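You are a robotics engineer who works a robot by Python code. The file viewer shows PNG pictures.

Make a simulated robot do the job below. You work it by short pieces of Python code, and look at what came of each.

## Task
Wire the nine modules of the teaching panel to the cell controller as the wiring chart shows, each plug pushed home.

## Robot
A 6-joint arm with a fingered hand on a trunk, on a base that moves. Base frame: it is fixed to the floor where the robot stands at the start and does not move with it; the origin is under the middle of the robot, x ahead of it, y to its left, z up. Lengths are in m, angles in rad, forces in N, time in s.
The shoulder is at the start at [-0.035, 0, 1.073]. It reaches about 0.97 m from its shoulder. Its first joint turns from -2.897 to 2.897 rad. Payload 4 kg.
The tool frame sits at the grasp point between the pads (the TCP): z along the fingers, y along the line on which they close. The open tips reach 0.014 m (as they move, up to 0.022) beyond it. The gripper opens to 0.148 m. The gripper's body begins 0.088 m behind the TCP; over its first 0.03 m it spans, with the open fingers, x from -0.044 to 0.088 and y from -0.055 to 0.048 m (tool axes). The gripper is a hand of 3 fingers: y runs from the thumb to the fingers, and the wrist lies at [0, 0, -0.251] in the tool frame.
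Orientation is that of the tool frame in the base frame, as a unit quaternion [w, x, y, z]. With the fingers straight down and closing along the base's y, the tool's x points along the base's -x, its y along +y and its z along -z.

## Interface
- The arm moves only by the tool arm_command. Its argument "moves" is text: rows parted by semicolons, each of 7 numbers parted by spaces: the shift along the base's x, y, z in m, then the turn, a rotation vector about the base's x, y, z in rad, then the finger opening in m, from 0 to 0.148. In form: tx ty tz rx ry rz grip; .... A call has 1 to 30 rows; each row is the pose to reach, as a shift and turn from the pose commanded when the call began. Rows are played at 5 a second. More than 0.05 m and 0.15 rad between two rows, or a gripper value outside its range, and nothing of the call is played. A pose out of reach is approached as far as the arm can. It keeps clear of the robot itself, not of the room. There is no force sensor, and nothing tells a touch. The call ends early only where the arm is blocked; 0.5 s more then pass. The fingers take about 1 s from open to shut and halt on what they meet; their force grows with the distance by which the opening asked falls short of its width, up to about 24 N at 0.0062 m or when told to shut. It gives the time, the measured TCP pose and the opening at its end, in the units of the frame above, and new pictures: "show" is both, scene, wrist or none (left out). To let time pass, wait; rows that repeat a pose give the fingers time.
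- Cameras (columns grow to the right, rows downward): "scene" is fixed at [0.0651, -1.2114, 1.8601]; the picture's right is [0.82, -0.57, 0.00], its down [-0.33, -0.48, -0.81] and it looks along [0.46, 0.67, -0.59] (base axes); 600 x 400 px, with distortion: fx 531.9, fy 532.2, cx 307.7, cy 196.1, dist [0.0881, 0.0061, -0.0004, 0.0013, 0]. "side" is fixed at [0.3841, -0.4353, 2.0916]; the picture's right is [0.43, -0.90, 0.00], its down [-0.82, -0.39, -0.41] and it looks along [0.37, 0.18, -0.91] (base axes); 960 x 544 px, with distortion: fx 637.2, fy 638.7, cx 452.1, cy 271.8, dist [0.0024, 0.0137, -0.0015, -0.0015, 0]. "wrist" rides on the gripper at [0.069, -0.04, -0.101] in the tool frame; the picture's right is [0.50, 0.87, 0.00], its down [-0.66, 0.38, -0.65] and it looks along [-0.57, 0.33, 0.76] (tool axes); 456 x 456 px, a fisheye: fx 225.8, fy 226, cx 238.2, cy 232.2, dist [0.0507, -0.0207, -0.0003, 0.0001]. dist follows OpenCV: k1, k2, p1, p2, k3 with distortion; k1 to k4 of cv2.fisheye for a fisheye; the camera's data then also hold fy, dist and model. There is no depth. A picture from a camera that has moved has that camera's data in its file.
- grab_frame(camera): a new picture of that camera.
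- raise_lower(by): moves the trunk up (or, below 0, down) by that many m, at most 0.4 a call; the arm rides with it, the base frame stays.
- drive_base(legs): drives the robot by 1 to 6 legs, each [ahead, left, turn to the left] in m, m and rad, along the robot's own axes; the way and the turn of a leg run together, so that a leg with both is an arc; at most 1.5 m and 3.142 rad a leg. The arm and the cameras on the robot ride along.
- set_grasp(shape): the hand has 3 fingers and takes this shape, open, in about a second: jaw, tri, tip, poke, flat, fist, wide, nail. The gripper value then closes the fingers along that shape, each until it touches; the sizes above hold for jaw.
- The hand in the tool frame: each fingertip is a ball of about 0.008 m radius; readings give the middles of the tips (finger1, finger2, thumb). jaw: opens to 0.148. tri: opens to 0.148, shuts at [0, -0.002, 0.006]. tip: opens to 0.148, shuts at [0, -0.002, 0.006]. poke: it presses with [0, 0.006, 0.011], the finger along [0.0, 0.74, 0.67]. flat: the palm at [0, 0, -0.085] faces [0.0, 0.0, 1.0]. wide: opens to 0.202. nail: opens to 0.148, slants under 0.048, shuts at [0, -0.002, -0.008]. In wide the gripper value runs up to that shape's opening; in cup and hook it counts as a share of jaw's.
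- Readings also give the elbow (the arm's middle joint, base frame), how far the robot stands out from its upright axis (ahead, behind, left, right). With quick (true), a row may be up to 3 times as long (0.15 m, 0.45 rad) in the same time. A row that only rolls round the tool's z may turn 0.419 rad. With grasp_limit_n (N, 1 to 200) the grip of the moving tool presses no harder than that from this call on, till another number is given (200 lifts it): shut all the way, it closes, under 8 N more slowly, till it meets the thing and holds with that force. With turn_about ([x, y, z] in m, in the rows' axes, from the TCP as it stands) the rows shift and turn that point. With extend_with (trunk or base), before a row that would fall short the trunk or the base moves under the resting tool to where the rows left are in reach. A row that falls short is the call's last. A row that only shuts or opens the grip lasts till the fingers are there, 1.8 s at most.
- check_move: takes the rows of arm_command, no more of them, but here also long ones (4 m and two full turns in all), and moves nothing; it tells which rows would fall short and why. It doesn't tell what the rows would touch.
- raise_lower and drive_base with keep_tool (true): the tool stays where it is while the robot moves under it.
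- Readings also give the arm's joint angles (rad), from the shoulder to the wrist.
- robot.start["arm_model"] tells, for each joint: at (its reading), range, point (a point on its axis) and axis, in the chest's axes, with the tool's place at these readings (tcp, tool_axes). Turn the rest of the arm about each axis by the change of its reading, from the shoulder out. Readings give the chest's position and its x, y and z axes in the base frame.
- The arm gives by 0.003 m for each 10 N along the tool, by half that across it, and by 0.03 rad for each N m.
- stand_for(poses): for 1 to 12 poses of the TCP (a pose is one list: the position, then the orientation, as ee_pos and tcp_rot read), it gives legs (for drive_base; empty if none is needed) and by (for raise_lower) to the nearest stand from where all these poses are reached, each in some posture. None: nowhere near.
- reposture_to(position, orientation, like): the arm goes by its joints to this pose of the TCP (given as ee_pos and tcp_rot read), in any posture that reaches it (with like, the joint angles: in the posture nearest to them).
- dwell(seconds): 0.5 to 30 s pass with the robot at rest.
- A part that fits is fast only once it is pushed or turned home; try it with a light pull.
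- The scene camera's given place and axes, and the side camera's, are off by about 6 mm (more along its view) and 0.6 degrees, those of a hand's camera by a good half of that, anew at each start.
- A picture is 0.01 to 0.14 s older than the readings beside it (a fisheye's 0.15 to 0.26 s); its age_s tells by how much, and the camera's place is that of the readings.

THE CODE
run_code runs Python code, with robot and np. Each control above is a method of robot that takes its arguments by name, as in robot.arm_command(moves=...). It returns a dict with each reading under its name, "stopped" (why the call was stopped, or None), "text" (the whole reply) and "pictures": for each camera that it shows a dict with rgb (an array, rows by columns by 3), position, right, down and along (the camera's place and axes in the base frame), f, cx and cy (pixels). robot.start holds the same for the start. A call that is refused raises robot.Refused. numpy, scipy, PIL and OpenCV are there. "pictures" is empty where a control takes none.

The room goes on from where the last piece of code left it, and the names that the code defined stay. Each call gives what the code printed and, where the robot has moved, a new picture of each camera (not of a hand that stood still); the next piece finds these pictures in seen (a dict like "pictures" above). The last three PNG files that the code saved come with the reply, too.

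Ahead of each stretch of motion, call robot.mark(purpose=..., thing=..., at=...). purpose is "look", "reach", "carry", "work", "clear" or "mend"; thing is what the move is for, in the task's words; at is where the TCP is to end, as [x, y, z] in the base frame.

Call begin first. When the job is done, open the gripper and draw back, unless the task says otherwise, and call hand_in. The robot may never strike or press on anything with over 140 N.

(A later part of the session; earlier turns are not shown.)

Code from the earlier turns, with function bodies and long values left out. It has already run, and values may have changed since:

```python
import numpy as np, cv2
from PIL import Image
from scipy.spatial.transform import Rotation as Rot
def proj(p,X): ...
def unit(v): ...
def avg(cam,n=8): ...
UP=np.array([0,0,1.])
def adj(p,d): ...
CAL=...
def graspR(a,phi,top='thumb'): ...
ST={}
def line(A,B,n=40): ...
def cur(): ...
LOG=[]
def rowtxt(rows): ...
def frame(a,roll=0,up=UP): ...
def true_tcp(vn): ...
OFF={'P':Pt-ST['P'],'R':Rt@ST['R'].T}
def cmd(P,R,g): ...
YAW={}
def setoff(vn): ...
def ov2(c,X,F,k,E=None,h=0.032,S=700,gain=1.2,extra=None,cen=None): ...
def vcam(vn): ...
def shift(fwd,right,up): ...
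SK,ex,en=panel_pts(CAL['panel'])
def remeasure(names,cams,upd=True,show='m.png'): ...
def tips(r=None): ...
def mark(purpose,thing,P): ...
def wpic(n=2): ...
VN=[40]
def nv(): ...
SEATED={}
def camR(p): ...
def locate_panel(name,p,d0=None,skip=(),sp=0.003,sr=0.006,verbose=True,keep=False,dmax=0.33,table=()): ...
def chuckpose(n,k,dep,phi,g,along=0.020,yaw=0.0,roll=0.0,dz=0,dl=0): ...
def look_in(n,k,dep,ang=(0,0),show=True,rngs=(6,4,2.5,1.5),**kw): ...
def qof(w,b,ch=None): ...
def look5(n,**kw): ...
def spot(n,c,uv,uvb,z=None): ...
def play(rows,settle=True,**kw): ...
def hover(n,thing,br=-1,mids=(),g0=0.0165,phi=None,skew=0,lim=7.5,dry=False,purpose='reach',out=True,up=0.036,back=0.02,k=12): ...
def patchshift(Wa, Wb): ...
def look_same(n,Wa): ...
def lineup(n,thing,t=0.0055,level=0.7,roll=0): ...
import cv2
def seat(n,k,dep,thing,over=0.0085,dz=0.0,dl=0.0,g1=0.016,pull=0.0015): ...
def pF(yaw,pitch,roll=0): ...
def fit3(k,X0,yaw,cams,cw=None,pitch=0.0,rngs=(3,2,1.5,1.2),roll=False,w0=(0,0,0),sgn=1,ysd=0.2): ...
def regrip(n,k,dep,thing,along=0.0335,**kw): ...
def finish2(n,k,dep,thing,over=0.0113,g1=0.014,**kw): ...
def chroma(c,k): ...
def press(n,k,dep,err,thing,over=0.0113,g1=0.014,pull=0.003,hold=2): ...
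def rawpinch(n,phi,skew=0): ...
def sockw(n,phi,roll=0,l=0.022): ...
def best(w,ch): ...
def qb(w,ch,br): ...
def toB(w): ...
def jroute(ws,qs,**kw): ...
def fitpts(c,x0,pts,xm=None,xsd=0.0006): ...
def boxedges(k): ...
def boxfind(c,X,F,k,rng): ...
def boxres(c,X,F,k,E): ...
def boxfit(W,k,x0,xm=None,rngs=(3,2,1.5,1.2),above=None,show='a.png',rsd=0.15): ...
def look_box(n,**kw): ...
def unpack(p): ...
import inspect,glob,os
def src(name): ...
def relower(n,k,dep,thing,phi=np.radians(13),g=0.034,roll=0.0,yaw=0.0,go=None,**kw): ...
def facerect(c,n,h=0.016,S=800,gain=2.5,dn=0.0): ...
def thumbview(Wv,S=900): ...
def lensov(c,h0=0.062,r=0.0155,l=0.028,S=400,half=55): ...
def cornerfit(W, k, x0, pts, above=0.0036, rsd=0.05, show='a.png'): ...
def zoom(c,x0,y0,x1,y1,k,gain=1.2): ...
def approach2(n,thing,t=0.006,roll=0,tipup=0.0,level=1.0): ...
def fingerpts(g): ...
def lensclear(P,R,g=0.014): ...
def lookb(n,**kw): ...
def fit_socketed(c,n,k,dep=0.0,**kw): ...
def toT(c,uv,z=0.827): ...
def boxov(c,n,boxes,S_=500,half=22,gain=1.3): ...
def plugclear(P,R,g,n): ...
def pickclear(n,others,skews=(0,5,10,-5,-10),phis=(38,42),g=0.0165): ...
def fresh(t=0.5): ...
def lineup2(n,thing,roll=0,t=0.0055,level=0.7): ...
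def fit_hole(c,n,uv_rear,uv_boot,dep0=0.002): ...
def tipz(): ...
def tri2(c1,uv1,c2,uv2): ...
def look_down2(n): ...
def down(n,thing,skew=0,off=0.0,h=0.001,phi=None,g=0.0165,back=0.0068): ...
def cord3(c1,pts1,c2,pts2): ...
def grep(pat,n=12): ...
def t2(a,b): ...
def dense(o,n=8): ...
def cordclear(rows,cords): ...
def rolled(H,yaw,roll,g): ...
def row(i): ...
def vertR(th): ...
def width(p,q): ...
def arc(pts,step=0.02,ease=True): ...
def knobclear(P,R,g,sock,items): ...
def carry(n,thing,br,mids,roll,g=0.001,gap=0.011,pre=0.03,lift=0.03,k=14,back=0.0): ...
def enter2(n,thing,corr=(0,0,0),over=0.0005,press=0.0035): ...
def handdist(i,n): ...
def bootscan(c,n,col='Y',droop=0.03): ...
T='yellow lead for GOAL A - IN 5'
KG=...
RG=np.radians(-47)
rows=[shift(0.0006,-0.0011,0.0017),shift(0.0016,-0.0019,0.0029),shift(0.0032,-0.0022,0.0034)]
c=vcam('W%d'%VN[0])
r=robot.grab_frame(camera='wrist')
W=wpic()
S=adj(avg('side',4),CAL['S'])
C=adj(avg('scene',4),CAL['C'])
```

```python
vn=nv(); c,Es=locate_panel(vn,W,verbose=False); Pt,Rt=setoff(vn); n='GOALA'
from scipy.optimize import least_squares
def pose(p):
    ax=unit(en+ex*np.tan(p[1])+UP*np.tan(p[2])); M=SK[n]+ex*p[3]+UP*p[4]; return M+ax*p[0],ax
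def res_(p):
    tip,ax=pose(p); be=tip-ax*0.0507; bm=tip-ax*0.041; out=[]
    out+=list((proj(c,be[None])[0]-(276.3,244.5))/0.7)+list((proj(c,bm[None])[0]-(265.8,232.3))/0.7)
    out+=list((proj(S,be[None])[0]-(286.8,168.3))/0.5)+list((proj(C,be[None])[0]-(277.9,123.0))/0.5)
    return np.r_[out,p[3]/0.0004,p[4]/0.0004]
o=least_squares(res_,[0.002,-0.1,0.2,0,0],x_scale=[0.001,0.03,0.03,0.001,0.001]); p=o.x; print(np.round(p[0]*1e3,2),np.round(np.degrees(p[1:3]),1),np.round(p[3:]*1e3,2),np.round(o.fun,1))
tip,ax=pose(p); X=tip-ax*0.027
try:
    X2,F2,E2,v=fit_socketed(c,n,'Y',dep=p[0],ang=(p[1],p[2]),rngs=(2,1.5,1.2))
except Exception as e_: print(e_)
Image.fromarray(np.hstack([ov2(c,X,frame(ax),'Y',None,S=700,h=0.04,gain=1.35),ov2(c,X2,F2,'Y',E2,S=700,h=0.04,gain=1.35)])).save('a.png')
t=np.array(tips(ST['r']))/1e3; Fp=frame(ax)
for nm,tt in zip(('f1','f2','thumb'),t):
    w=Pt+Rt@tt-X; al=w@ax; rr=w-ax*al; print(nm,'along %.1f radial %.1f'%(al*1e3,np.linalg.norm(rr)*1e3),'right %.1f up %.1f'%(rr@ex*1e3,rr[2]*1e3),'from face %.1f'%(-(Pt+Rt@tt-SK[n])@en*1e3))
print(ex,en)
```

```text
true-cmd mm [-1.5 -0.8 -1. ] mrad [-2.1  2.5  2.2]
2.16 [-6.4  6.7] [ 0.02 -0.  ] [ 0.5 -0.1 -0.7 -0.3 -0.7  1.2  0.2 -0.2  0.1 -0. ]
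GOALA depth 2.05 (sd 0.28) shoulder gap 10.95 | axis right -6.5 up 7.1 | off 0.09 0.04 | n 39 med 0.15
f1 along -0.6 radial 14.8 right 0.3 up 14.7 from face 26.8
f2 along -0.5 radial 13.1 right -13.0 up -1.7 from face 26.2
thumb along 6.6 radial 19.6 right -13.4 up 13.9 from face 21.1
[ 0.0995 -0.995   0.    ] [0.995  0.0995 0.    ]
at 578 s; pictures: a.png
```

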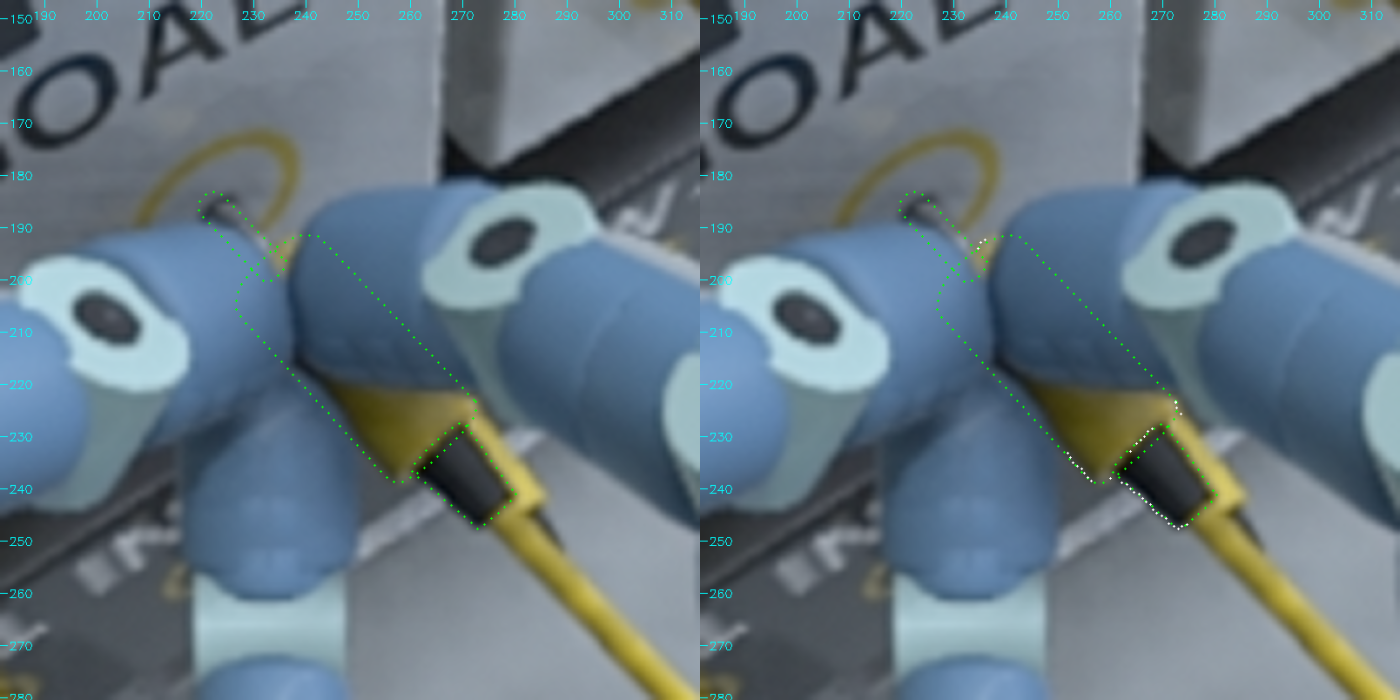

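```python
def plugdist(P,R,g,tip,ax):
    ss=np.arange(0.013,0.051,0.001); rad=np.where(ss<0.041,0.0065,0.0037); X=tip-ss[:,None]*ax
    return [round(float((np.linalg.norm((P+f@R.T)[:,None]-X[None],axis=2)-rad-0.008).min()*1e3),1) for f in fingerpts(g)]
OFF['P']=OFF['P'].copy(); print(OFF['P'])
axh=unit(en+ex*np.tan(np.radians(-3.5))+UP*np.tan(np.radians(9))); mb=tip-axh*0.0475-SK[n]
Bc=chuckpose(n,'Y',0.0021,np.radians(12),0.030,along=0.0345,roll=RG,dz=mb[2]+0.0007,dl=mb@ex-0.0003)
A=cur(); O1=(A[0]-en*0.0005,A[1],0.013); O2=(A[0]-en*0.003,A[1],0.022)
L=line((A[0]-en*0.003,A[1],0.026),Bc,7)[1:]; L=[(r_[0],r_[1],0.026 if i==0 else 0.030) for i,r_ in enumerate(L)]
rows=[O1,O2]+L
for P,R,g in rows: print(round(g*1e3),plugdist(P+OFF['P'],R,g,tip,ax),plugdist(P+OFF['P'],R,g,tip,axh),knobclear(P+OFF['P'],R,g,n,KG))
print(np.round(qof(Bc,-1),2))
```

```text
[-0.0015 -0.0008 -0.001 ]
13 [0.4, -1.3, 5.8] [1.9, -3.2, 5.7] [ 7 13 32 59  3]
22 [3.7, 1.8, 9.1] [5.6, -0.4, 9.0] [ 3 12 32 56  3]
26 [4.2, 3.4, 9.8] [6.5, 1.0, 9.7] [ 8 15 35 55  6]
30 [5.2, 5.7, 10.7] [7.8, 3.1, 10.5] [14 17 38 55  9]
30 [5.0, 6.7, 10.1] [7.6, 4.2, 9.8] [23 22 41 57 14]
30 [5.3, 8.1, 9.4] [7.9, 5.8, 9.0] [32 28 43 60 19]
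30 [6.2, 9.9, 8.6] [8.6, 7.8, 8.1] [41 33 45 62 23]
30 [7.5, 12.0, 7.7] [9.8, 10.0, 7.1] [50 39 47 64 28]
[-0.16  0.57  0.    1.93  0.26 -0.98  2.17]
at 578 s; pictures: none, as the robot has not moved
```

```python
piv=np.array([0,0.007,0.005]); A=cur()
def tipback(deg,back,g,dy=0):
    R=A[1]@Rot.from_rotvec([np.radians(deg),0,0]).as_matrix(); return (A[0]+A[1]@piv-R@piv-en*back+A[1][:,1]*dy,R,g)
sgn=1 if (tipback(5,0,0)[1][:,2]@en>A[1][:,2]@en) else -1; print(sgn)
pre=[tipback(sgn*5,0.0,0.012,-0.0008),tipback(sgn*11,0.0005,0.019,-0.001),tipback(sgn*17,0.004,0.027,-0.001)]
L=line(pre[-1],Bc,4)[1:]; rows=pre+[(r_[0],r_[1],0.030) for r_ in L]
for P,R,g in [(A[0],A[1],0.005)]+rows: print(round(g*1e3),plugdist(P+OFF['P'],R,g,tip,ax),plugdist(P+OFF['P'],R,g,tip,axh),knobclear(P+OFF['P'],R,g,n,KG),knobclear(P+OFF['P'],R,min(g+0.007,0.03),n,KG)[0])
print(robot.check_move(moves=rowtxt(rows))['text'][:40])
```

```text
1
5 [-2.0, -3.5, 3.1] [-0.8, -4.9, 3.0] [10 15 34 61  5] 7
12 [0.2, -1.4, 7.3] [1.7, -3.1, 7.2] [ 9 15 32 59  4] 5
19 [2.6, 0.8, 11.8] [4.3, -1.1, 11.7] [11 16 31 56  5] 8
27 [5.7, 3.7, 17.3] [7.6, 1.5, 17.2] [18 17 32 53  9] 16
30 [5.2, 5.7, 14.9] [7.7, 3.1, 14.7] [27 22 38 55 15] 27
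30 [5.1, 8.0, 11.3] [7.7, 5.6, 10.9] [39 30 43 59 21] 39
30 [7.5, 12.0, 7.7] [9.8, 10.0, 7.1] [50 39 47 64 28] 50
every row is in reach
fingertips at the
at 580 s; pictures: scene, wrist, side
```

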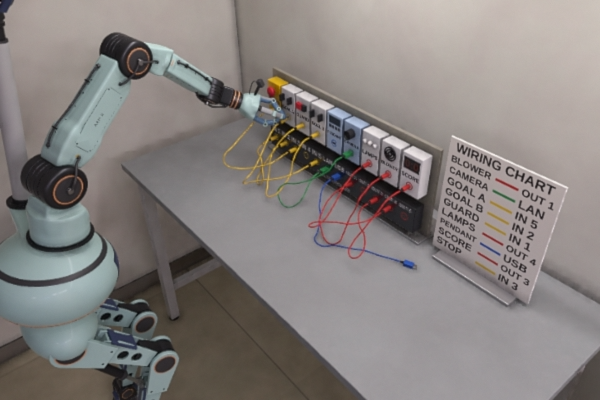

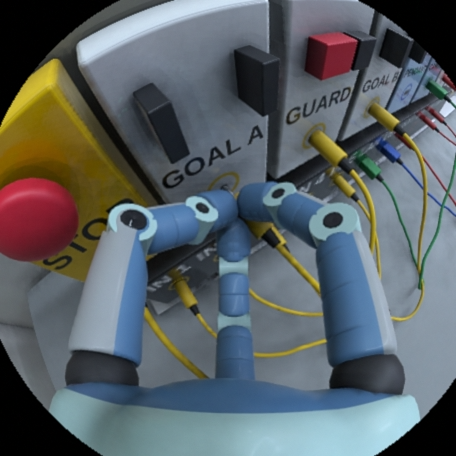

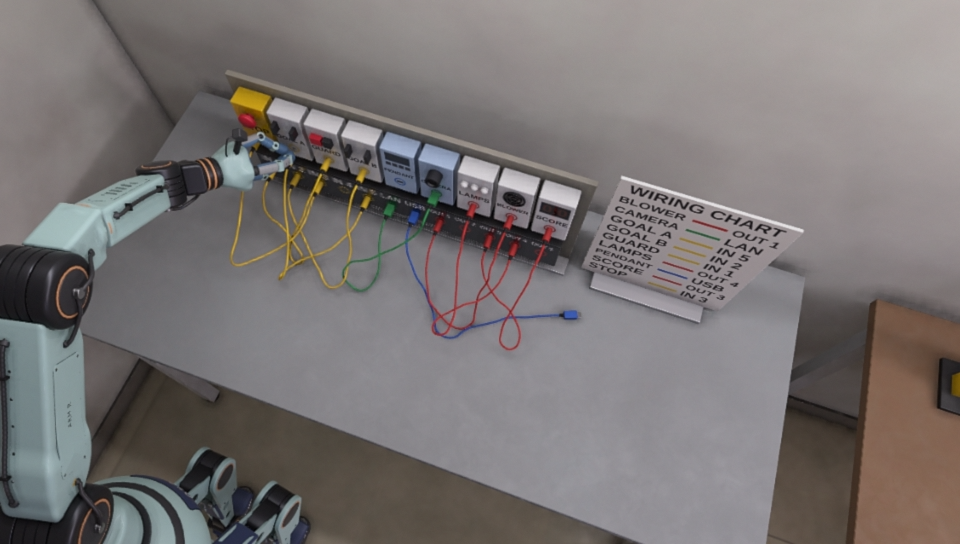

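```python
pre=[tipback(5,0.0,0.009,-0.0008),tipback(11,0.0,0.016,-0.0012),tipback(17,0.0025,0.024,-0.0012)]
L=line(pre[-1],Bc,4)[1:]; rows=pre+[(r_[0],r_[1],0.030) for r_ in L]
mark('mend',T+' (plug hangs tilted by its pin; grip it by the boot)',Bc[0]); play(rows); fresh()
v=look_in(n,'Y',0.002,ang=(-0.06,0.15),rngs=(5,3,2,1.5))
```

```text
t 581.7 err [-0.1 -0.4 -1.9] [ 0. -0. -2.] gap 0.0288 tips [[19.5, 11.7, 6.6], [-19.8, 10.9, 5.6], [0.1, -22.8, 6.3]] q [-0.16, 0.57, 0.0, 1.93, 0.26, -0.98, 2.16]
true-cmd mm [-1.8 -1.3 -1.4] mrad [0.3 1.7 2.4]
GOALA depth 1.62 (sd 0.56) shoulder gap 11.38 | axis right -7.6 up 16.5 | off 0.19 0.05 | n 104 med 0.18
   in hand [ 0.4 -4.  25.2] [28.3 -6.5 47. ]
at 582 s; pictures: scene, wrist, side, a.png
```

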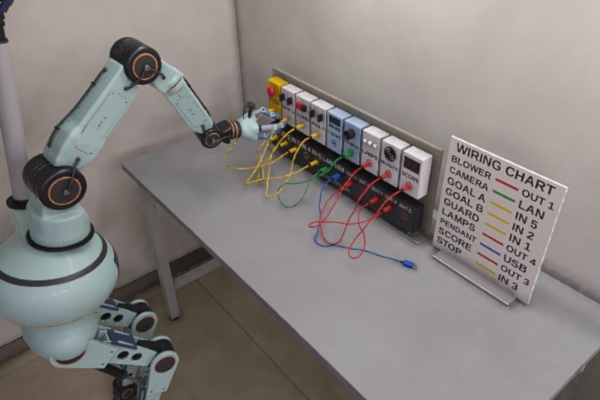

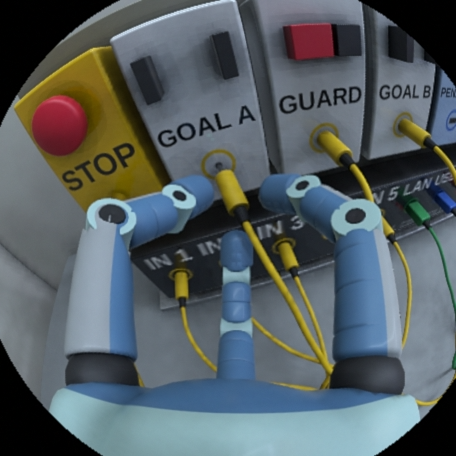

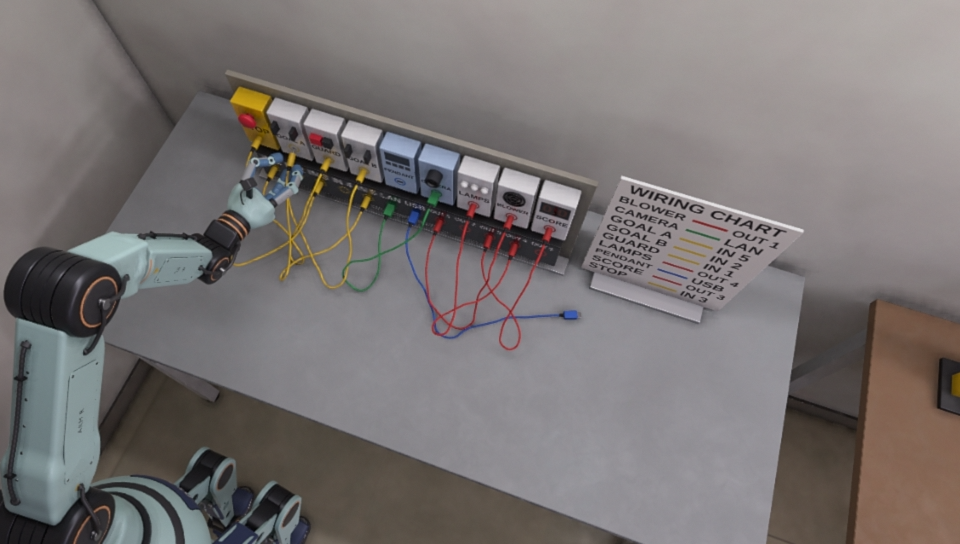

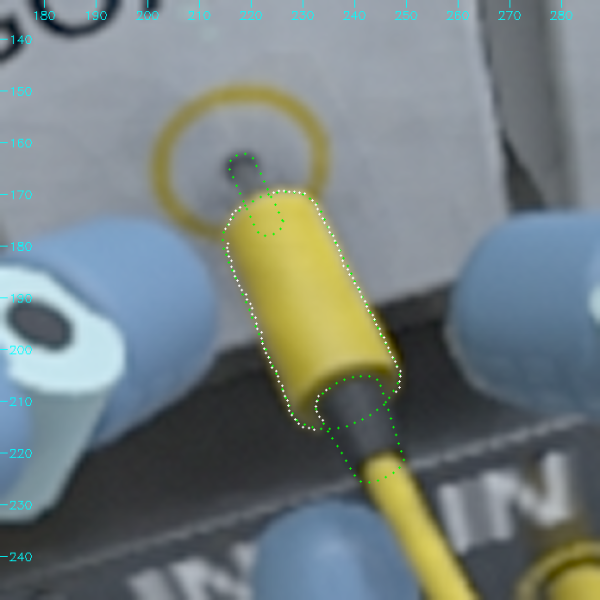

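```python
S=adj(seen['side'],CAL['S']); C=adj(seen['scene'],CAL['C']); c=vcam('W%d'%VN[0])
axv=unit(en+ex*v[1]+UP*v[2]); tipv=SK[n]+axv*v[0]; print(v, np.degrees(np.arctan(v[1:3])))
ims=[]
for c_ in (S,C): ims.append(ov2(c_,tipv-axv*0.027,frame(axv),'Y',None,S=600,h=0.045,gain=1.3))
Image.fromarray(np.hstack(ims)).save('b.png')
Pt,Rt=true_tcp('W%d'%VN[0]); m=Pt+Rt@np.array([0,0,0.004]); b=tipv-axv*0.047; print('boot - chuck: right %.1f up %.1f fwd %.1f'%((b-m)@ex*1e3,(b-m)[2]*1e3,(b-m)@en*1e3))
```

```text
[ 0.0016 -0.1328  0.2872  0.0002  0.    ] [-7.5649 16.0264]
boot - chuck: right 3.0 up -5.6 fwd 2.5
at 582 s; pictures: b.png
```

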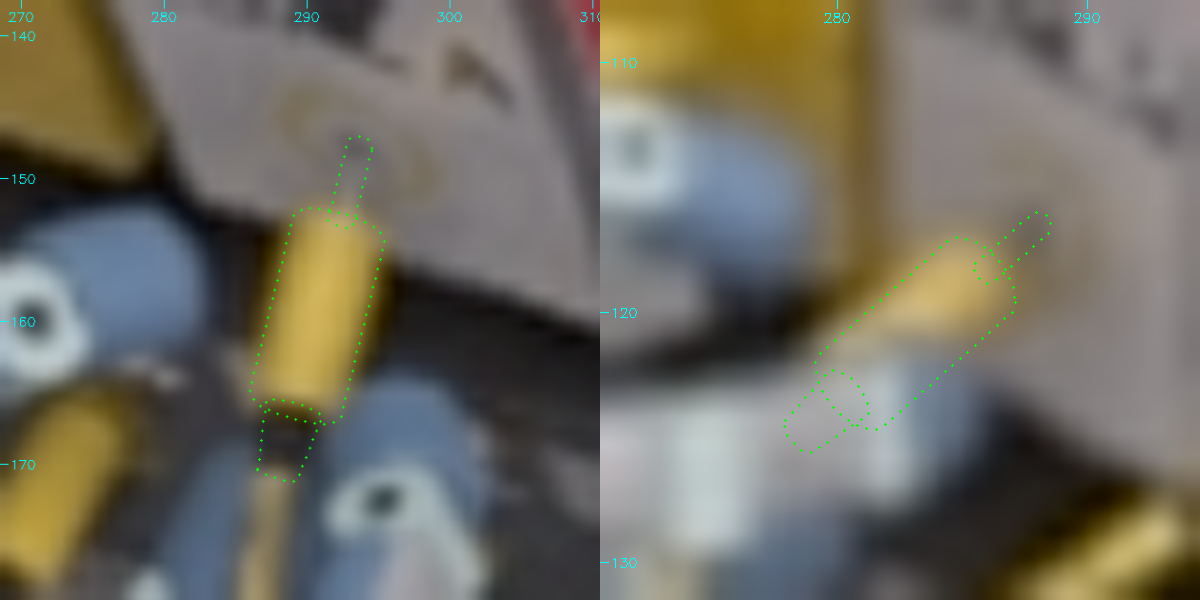

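```python
def chuck_at(r_,u_,dep,phi,g,along=0.0335):
    ax_=unit(en+ex*np.tan(np.radians(r_))+UP*np.tan(np.radians(u_))); m_=SK[n]+ax_*dep-ax_*(0.013+along)
    R=Rot.from_rotvec(en*RG).as_matrix()@graspR(en,np.radians(phi)); return cmd(m_-R@np.array([0,0,0.004]),R,g)
B2=chuck_at(-6.0,12.5,0.0016,5,0.022,along=0.0342)
rows=[B2,(B2[0],B2[1],0.013),(B2[0],B2[1],0.0)]
rows+=[chuck_at(r_,u_,d_,ph_,0.0) for r_,u_,d_,ph_ in ((-5,10.5,0.0026,6),(-3.2,7,0.0032,8),(-1.5,3.5,0.0038,10),(-0.3,0.8,0.005,11.5),(0,0,0.007,12),(0,0,0.009,12))]
mark('mend',T+' (straighten the plug and feed it in)',rows[-1][0]); play(rows,grasp_limit_n=15); fresh(); print(handdist(len(LOG)-1,n))
v=look_in(n,'Y',0.005,ang=(0,0.03),rngs=(5,3,2,1.5))
```

```text
t 585.2 err [-3.5  0.3  0.8] [0. 1. 5.] gap 0.0115 tips [[9.1, 4.1, 3.4], [-8.6, 3.6, 2.8], [0.4, -6.1, 1.9]] q [-0.17, 0.56, 0.0, 1.91, 0.27, -0.95, 2.15]
GOALA 295 ask 0: tips from face 40.5 right -1.5 up 2.3, cmd from face 39.5
true-cmd mm [-4.8 -0.9  0.2] mrad [2.4 2.4 6.7]
GOALA depth 9.13 (sd 1.72) shoulder gap 3.87 | axis right -1.7 up 6.1 | off 0.18 -0.07 | n 38 med 0.26
   in hand [-1.6 -1.2 26.9] [17.2 -3.5 46.8]
at 586 s; pictures: scene, wrist, side, a.png
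```

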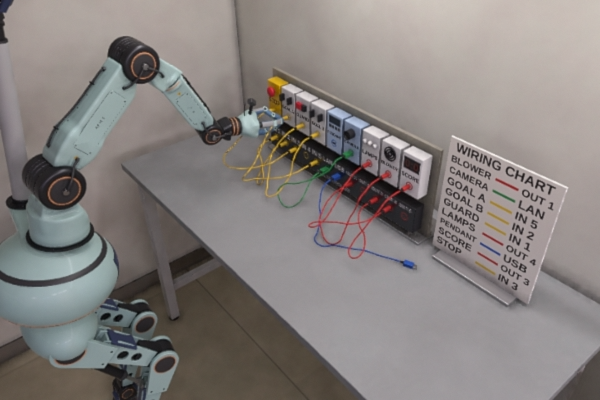

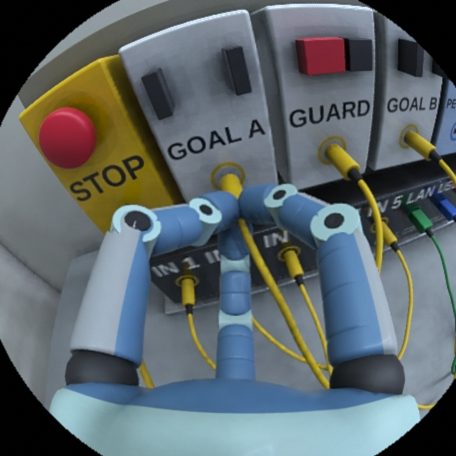

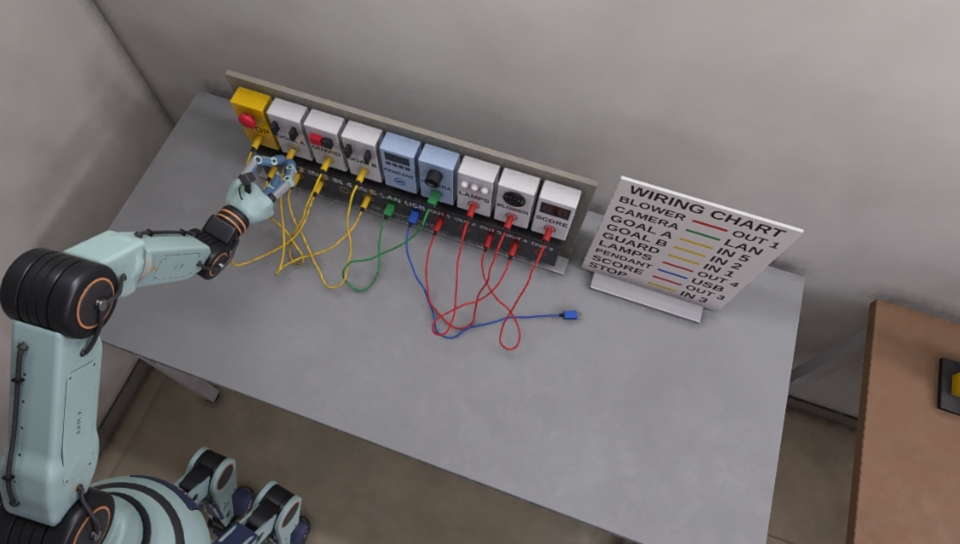

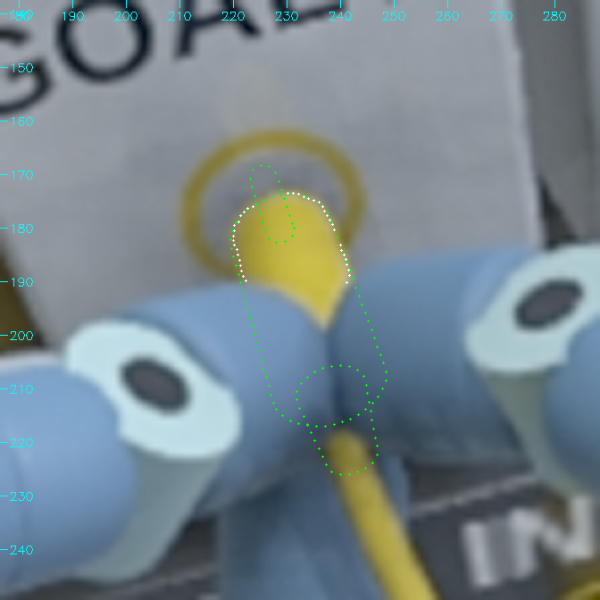

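```python
Pt,Rt=true_tcp('W%d'%VN[0]); m=Pt+Rt@np.array([0,0,0.004])-SK[n]; print('chuck off axis',np.round([m@ex*1e3,m[2]*1e3,-m@en*1e3],1))
corr=-ex*(m@ex)*0.8-UP*(m[2]-0.0003)*0.8; c0=-(ST['P']-SK[n])@en; P0=ST['P']+corr; R0=ST['R'].copy()
at_=lambda d_,g_:(P0+en*(c0-d_),R0,g_)
rows=[at_(0.0412,0.014),at_(0.0412,0.0)]+[at_(d_,0.0) for d_ in (0.037,0.031,0.0265,0.0232,0.0232)]
mark('work',T,rows[-1][0])
try: play(rows,grasp_limit_n=200)
except RuntimeError as e_: print('note:',e_)
print(handdist(len(LOG)-1,n)); robot.grab_frame(camera='wrist'); v=look_in(n,'Y',0.013,rngs=(5,3,2,1.5))
```

```text
chuck off axis [-0.7  1.6 40.4]
t 587.3 err [-12.7   0.3   0.6] [-3.  3.  3.] gap 0.0112 tips [[9.1, 4.1, 3.4], [-7.9, 1.4, 3.9], [0.3, -5.4, 1.8]] q [-0.17, 0.58, 0.0, 1.88, 0.27, -0.93, 2.15]
GOALA 296 ask 0: tips from face 32.9 right -1.9 up 1.4, cmd from face 23.2
true-cmd mm [-14.6  -1.3   0.1] mrad [2.6 5.8 6.8]
GOALA depth 13.04 (sd 1.12) shoulder gap -0.04 | axis right -1.1 up 4.1 | off 0.21 -0.10 | n 40 med 0.40
   in hand [-0.1 -2.3 24. ] [15.6 -2.5 46.8]
at 587 s; pictures: scene, wrist, side, a.png
```

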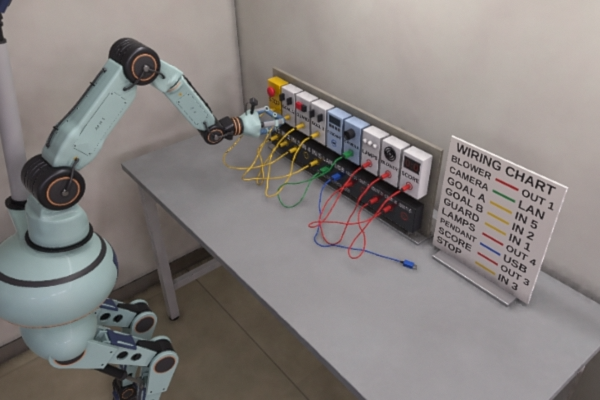

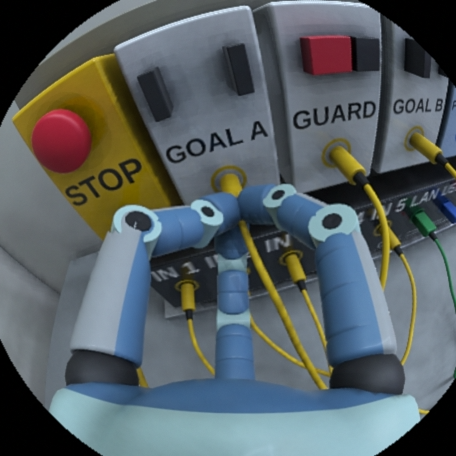

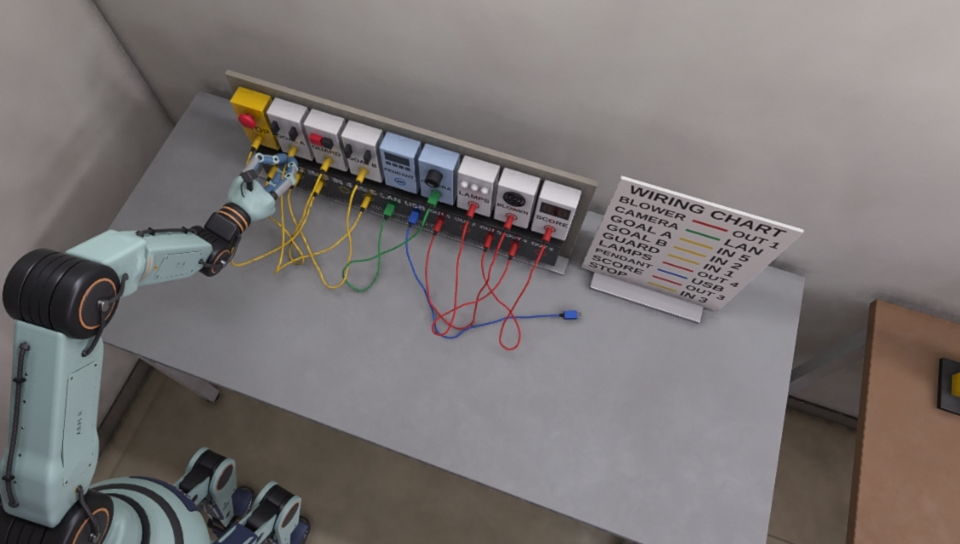

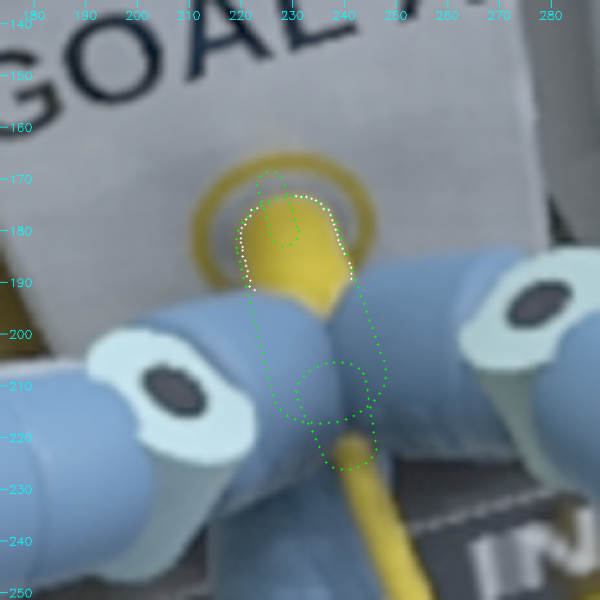

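```python
c0=-(ST['P']-SK[n])@en; B=(ST['P']+en*(c0-0.0388),ST['R'].copy(),0.0)
mark('work',T+' (light pull)',B[0]); play([B]); print(handdist(len(LOG)-1,n)); robot.grab_frame(camera='wrist'); v=look_in(n,'Y',0.013,rngs=(4,2.5,1.5)); os.replace('a.png','b.png')
A=(ST['P']+en*0.001,ST['R'].copy(),0.03); mark('clear',T,A[0]); play([A,A],settle=False); fresh(); v=look_in(n,'Y',0.013,rngs=(4,2.5,1.5))
c=vcam('W%d'%VN[0])
for m in ('GUARD','GOALB','IN1','IN3'): fit_socketed(c,m,'Y',dep=0.013,rngs=(3,2,1.5))
S=adj(avg('side',8),CAL['S'])
for m in ('STOP','GOALA','GUARD','GOALB','IN1','IN2','IN3','IN5'): print(m,'side',np.round(bootscan(S,m),1))
```

```text
t 587.9 err [ 1.1  0.6 -0. ] [ 0. -0.  8.] gap 0.0105 tips [[7.5, 3.8, 2.9], [-8.7, 1.0, 3.9], [0.1, -6.4, 1.4]] q [-0.16, 0.57, 0.0, 1.9, 0.26, -0.95, 2.16]
GOALA 297 ask 0: tips from face 34.9 right -1.8 up 0.6, cmd from face 38.8
true-cmd mm [ 0.  -0.6 -0.3] mrad [1.7 1.6 7.8]
GOALA depth 13.07 (sd 1.08) shoulder gap -0.07 | axis right -1.1 up 3.5 | off 0.21 -0.08 | n 40 med 0.23
   in hand [-0.3 -3.3 24.8] [15.  -2.  46.9]
t 588.8 err [-1.8 -0.5 -0.7] [3. 1. 2.] gap 0.0302 tips [[19.3, 10.6, 6.1], [-18.4, 11.7, 6.2], [0.2, -24.3, 6.4]] q [-0.17, 0.57, 0.0, 1.9, 0.27, -0.95, 2.15]
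true-cmd mm [-2.  -2.  -0.7] mrad [2.7 2.3 3. ]
GOALA depth 13.16 (sd 0.52) shoulder gap -0.16 | axis right -1.1 up 1.7 | off 0.24 -0.21 | n 114 med 0.23
   in hand [-0.7 -4.9 25.7] [14.  -0.5 46.9]
GUARD depth 13.41 (sd 0.45) shoulder gap -0.41 | axis right -0.6 up 2.4 | off 0.01 -0.05 | n 109 med 0.15
GOALB depth 13.60 (sd 0.49) shoulder gap -0.60 | axis right -3.2 up 2.3 | off 0.03 0.07 | n 87 med 0.10
IN1 depth 13.98 (sd 0.65) shoulder gap -0.98 | axis right 4.3 up 11.6 | off -0.01 -0.04 | n 72 med 0.19
IN3 depth 13.24 (sd 0.57) shoulder gap -0.24 | axis right -0.4 up 4.9 | off 0.16 0.00 | n 81 med 0.17
STOP side [25.8 32. ]
GOALA side [25.6 31.6]
GUARD side [25.8 32. ]
GOALB side [25.4 31.4]
IN1 side [26.6 32.8]
IN2 side [22.4 26. ]
IN3 side [26.4 32.4]
IN5 side [26. 32.]
at 589 s; pictures: scene, wrist, side, b.png, a.png
```

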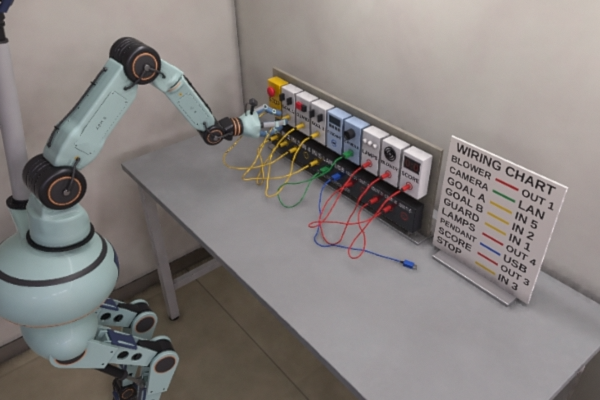

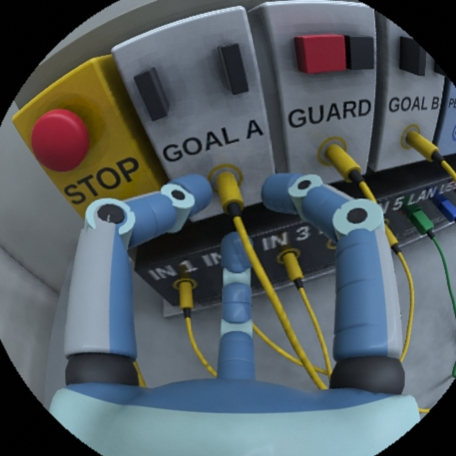

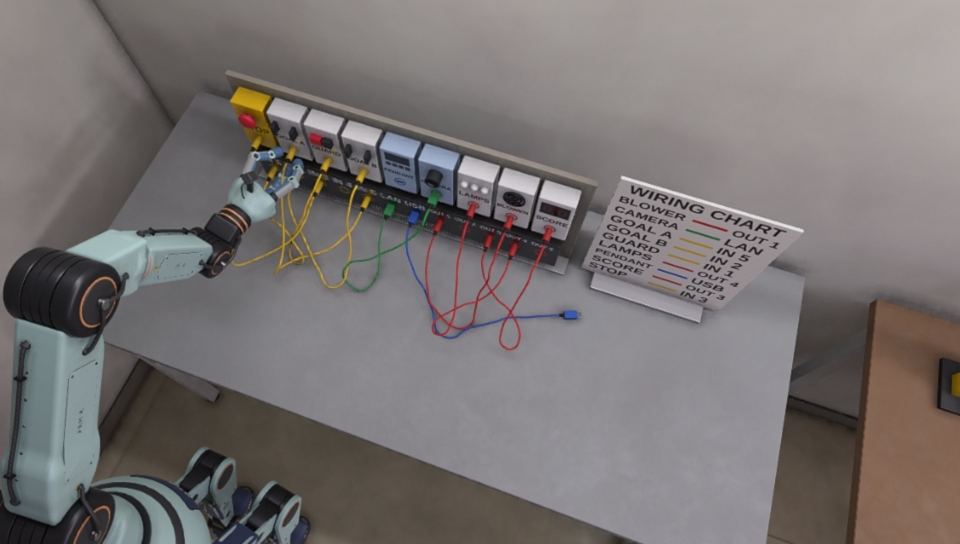

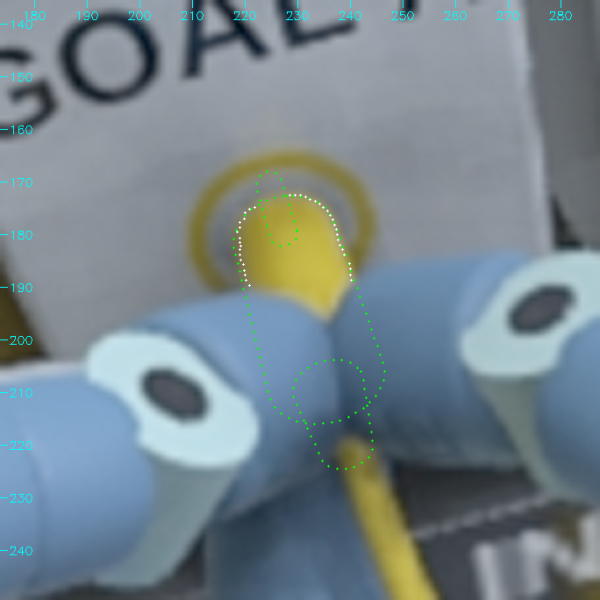

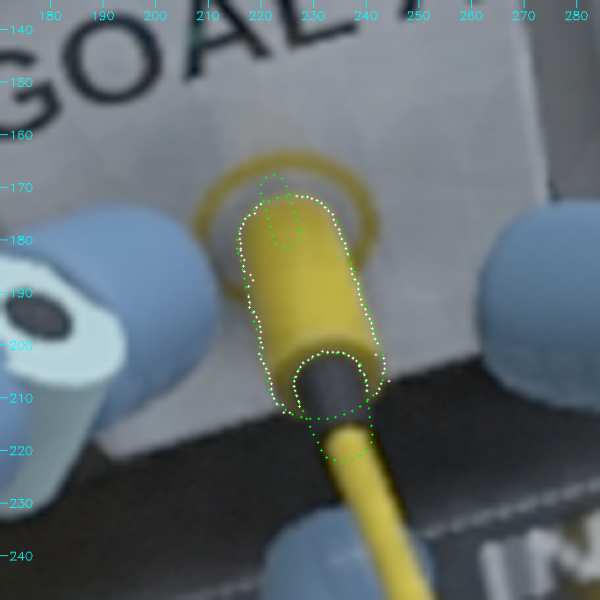

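```python
SEATED['GOALA']='Y'; T='blue lead for PENDANT - USB'
C=adj(avg('scene',8),CAL['C'])
Image.fromarray(zoom(S,390,190,610,365,5)).save('a.png'); Image.fromarray(zoom(C,300,150,430,280,8)).save('b.png')
for n_ in ['look_box','lookb','approach2','cornerfit','setcmd','look_down','facerect']:
    try: src(n_)
    except Exception: pass
print(CAL['Ba'],np.degrees(YAW['Ba']))
```

```text
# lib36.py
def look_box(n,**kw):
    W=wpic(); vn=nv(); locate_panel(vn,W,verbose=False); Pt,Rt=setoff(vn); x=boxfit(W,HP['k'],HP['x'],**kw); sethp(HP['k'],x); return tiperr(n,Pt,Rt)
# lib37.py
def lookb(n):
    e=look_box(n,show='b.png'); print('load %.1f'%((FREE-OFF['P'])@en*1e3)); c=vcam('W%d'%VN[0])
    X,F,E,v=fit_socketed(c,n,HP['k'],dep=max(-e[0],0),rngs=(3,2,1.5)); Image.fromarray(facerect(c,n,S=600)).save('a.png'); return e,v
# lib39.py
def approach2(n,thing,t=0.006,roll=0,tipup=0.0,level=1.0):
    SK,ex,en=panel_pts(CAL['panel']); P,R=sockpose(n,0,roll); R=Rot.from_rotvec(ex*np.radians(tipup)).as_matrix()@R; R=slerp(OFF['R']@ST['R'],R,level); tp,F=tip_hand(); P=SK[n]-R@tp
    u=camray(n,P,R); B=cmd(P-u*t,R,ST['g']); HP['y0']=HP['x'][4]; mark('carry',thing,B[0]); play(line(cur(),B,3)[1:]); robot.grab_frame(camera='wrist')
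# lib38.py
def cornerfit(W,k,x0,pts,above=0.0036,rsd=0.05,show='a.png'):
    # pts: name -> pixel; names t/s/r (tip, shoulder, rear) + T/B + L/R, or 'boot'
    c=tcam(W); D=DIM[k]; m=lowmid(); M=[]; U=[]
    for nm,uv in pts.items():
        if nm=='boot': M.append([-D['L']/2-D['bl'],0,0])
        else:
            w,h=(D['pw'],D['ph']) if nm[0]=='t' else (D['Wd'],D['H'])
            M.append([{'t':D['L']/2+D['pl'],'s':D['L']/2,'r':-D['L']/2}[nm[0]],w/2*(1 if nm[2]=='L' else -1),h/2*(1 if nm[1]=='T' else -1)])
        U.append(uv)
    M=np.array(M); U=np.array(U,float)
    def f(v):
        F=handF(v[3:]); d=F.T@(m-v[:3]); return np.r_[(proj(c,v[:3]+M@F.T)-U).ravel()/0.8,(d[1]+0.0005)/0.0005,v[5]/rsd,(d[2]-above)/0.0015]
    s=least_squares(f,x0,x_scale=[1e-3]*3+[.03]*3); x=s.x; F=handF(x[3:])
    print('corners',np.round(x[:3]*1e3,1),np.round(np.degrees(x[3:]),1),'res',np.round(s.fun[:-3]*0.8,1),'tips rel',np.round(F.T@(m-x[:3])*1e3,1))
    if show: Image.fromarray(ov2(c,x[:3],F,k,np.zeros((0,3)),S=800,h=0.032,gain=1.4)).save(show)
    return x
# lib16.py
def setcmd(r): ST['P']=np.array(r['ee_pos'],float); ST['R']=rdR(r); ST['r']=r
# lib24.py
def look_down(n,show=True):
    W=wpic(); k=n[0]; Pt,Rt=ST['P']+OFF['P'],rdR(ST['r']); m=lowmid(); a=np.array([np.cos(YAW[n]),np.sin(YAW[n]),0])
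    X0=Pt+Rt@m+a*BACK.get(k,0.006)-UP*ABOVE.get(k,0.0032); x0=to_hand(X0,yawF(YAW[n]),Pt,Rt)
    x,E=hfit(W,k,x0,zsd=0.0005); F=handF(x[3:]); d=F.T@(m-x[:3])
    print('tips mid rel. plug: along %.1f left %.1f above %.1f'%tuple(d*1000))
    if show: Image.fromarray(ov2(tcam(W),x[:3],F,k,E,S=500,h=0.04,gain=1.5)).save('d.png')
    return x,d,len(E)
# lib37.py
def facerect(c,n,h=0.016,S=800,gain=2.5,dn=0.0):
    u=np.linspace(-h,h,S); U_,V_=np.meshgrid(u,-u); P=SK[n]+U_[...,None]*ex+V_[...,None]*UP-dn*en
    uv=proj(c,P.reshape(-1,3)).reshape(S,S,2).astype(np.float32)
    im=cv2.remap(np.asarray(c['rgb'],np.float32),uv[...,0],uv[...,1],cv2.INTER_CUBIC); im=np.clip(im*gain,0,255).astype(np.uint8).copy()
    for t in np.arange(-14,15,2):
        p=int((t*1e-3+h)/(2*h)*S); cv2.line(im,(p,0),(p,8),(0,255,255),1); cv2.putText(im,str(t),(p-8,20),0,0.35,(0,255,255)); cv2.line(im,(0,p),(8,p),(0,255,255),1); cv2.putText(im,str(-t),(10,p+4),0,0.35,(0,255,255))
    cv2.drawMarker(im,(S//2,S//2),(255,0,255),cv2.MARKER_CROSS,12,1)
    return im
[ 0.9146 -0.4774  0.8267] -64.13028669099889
at 589 s; pictures: a.png, b.png
```

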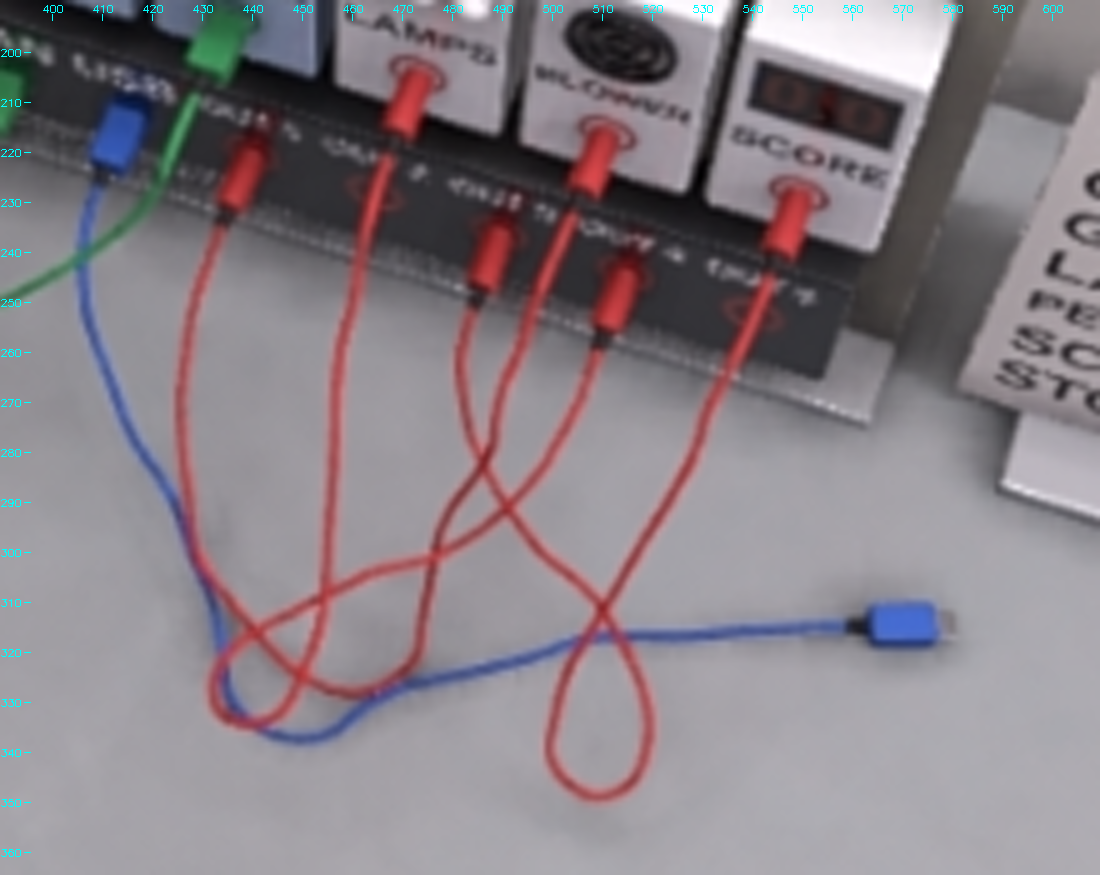

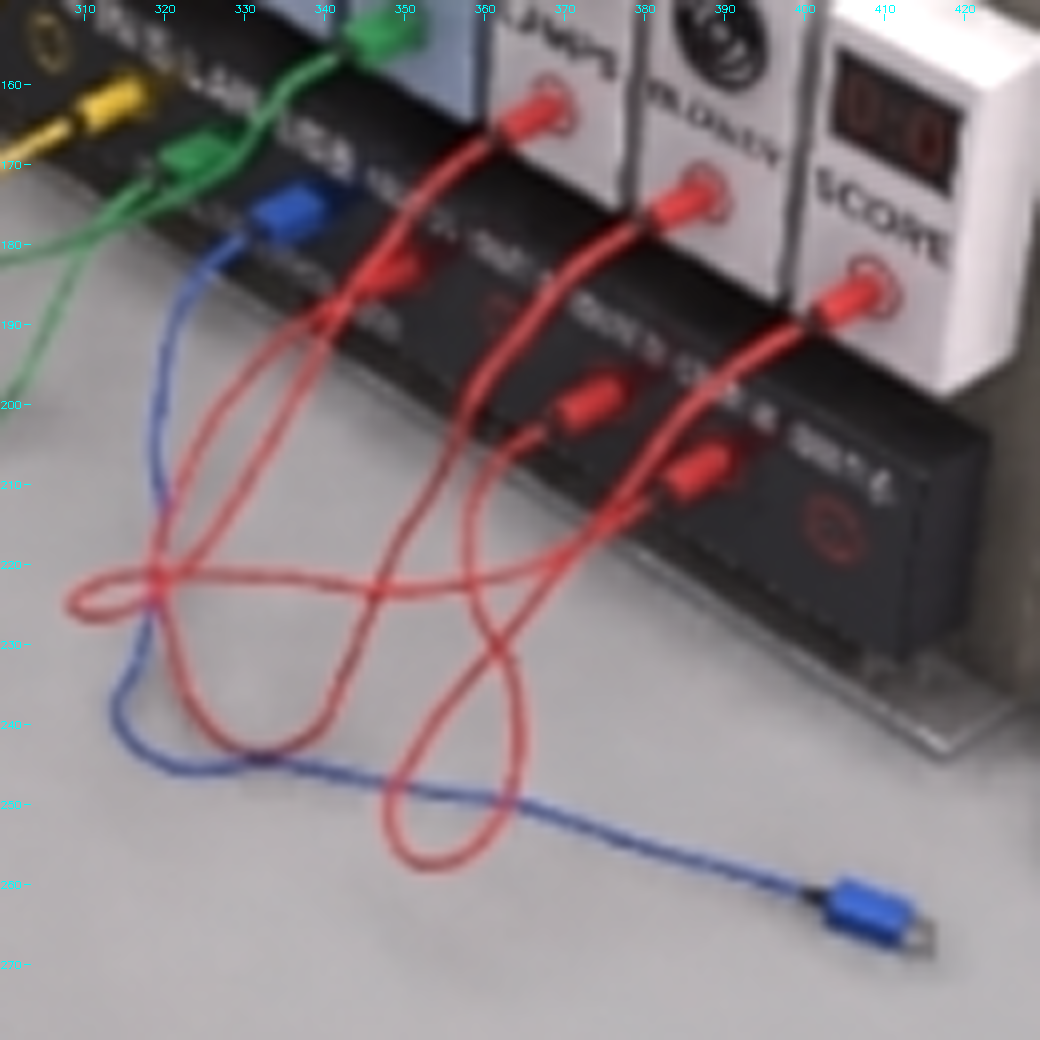

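```python
def cord3m(c1,p1,c2,p2):
    out=[tri2(c1,a,c2,b) for a,b in zip(p1,p2)]; return np.array([np.r_[o[0],np.abs(o[1]).max()] for o in out])
oSc=cord3(S,[(543,246),(537,261),(529,280),(519,296),(510,311),(502,325),(499,338),(502,346),(509,349)],C,[(399,190.5),(391,196),(384,203),(377,213),(369,221),(362,230),(354,240),(349,249),(348.5,254),(353.5,257.5)])
oS3=cord3(S,[(516,346),(519.5,336),(517,322),(510,311),(498,300),(488,286),(482,268),(483.5,253)],C,[(353.5,257.5),(360,255),(363.5,248),(364.5,240),(362,230),(358.5,222),(358.5,213),(362,206),(367,203)])
oBl=cord3(S,[(503,232),(497,248),(491,266),(487,281),(478,296),(474,312),(472,323),(462,328)],C,[(379,178),(370,184),(362,194),(356,206),(349,219),(344,232),(340,240),(333,244)])
oLa=cord3(S,[(467,221),(462,240),(457,265),(455.5,295),(454,313),(449,328),(441,334),(433,330)],C,[(360,168),(352,174),(345,183),(338,196),(330,210),(323,221),(314,226),(308,225)])
oL4=cord3(S,[(433,324),(440,316),(454,309),(476,300.5),(491,292),(502,277),(509,261)],C,[(308,225),(313,221.5),(325,221.3),(345,223),(360,222.5),(370,219),(380,212)])
oO1=cord3(S,[(433,238),(427,258),(425.5,280),(428,299),(438,313),(450,324)],C,[(342,188),(333,193),(325,203),(320,216),(319.5,226),(323,237),(329,243)])
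for nm,o_ in (('SCORE',oSc),('OUT3',oS3),('BLOWER',oBl),('LAMPS',oLa),('OUT4',oL4),('OUT1',oO1)): print(nm); print(o_)
spot('Ba',S,(570,314.3),(560.5,314.7)); remeasure(['Ba'],[S,C])
```

```text
SCORE
[[ 0.942 -0.362  1.005  0.1  ]
 [ 0.912 -0.363  0.998  0.   ]
 [ 0.88  -0.363  0.973  0.1  ]
 [ 0.854 -0.356  0.942  0.1  ]
 [ 0.83  -0.351  0.911  0.1  ]
 [ 0.806 -0.346  0.882  0.2  ]
 [ 0.796 -0.348  0.829  0.1  ]
 [ 0.774 -0.362  0.857  0.2  ]
 [ 0.773 -0.378  0.862  0.   ]]
OUT3
[[ 0.784 -0.388  0.864  0.1  ]
 [ 0.803 -0.386  0.874  0.   ]
 [ 0.793 -0.376  0.971  0.   ]
 [ 0.81  -0.355  0.964  0.   ]
 [ 0.876 -0.311  0.82   0.2  ]
 [ 0.894 -0.279  0.826  0.   ]
 [ 0.897 -0.26   0.895  0.1  ]
 [ 0.929 -0.248  0.897  0.1  ]]
BLOWER
[[ 0.939 -0.28   1.001  0.1  ]
 [ 0.905 -0.283  0.995  0.1  ]
 [ 0.876 -0.285  0.971  0.2  ]
 [ 0.856 -0.287  0.943  0.1  ]
 [ 0.838 -0.278  0.892  0.1  ]
 [ 0.819 -0.279  0.849  0.1  ]
 [ 0.799 -0.284  0.837  0.1  ]
 [ 0.785 -0.268  0.82   1.8  ]]
LAMPS
[[ 0.93  -0.207  1.001  0.2  ]
 [ 0.892 -0.215  0.995  0.   ]
 [ 0.852 -0.223  0.966  0.1  ]
 [ 0.804 -0.243  0.937  0.   ]
 [ 0.775 -0.254  0.921  0.2  ]
 [ 0.746 -0.257  0.909  0.1  ]
 [ 0.73  -0.247  0.902  0.1  ]
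 [ 0.735 -0.226  0.887  0.1  ]]
OUT4
[[ 0.746 -0.221  0.888  0.   ]
 [ 0.768 -0.226  0.886  0.   ]
 [ 0.794 -0.245  0.886  0.2  ]
 [ 0.83  -0.277  0.886  0.1  ]
 [ 0.86  -0.297  0.887  0.1  ]
 [ 0.9   -0.304  0.888  0.2  ]
 [ 0.936 -0.304  0.896  0.1  ]]
OUT1
[[ 0.917 -0.137  0.891  0.1  ]
 [ 0.872 -0.145  0.886  0.2  ]
 [ 0.833 -0.16   0.868  0.1  ]
 [ 0.808 -0.177  0.835  0.1  ]
 [ 0.78  -0.215  0.861  0.   ]
 [ 0.781 -0.242  0.824  0.   ]]
Ba [ 0.9087 -0.4622  0.8267] yaw -63.1 moved mm [-0.8 -0.3] deg -1.2 n [73] med 0.13
Ba [ 0.9086 -0.4623  0.8267] yaw -63.1 moved mm [-0.1 -0.1] deg 0.0 n [72, 56] med 0.13
at 589 s; pictures: m.png
```

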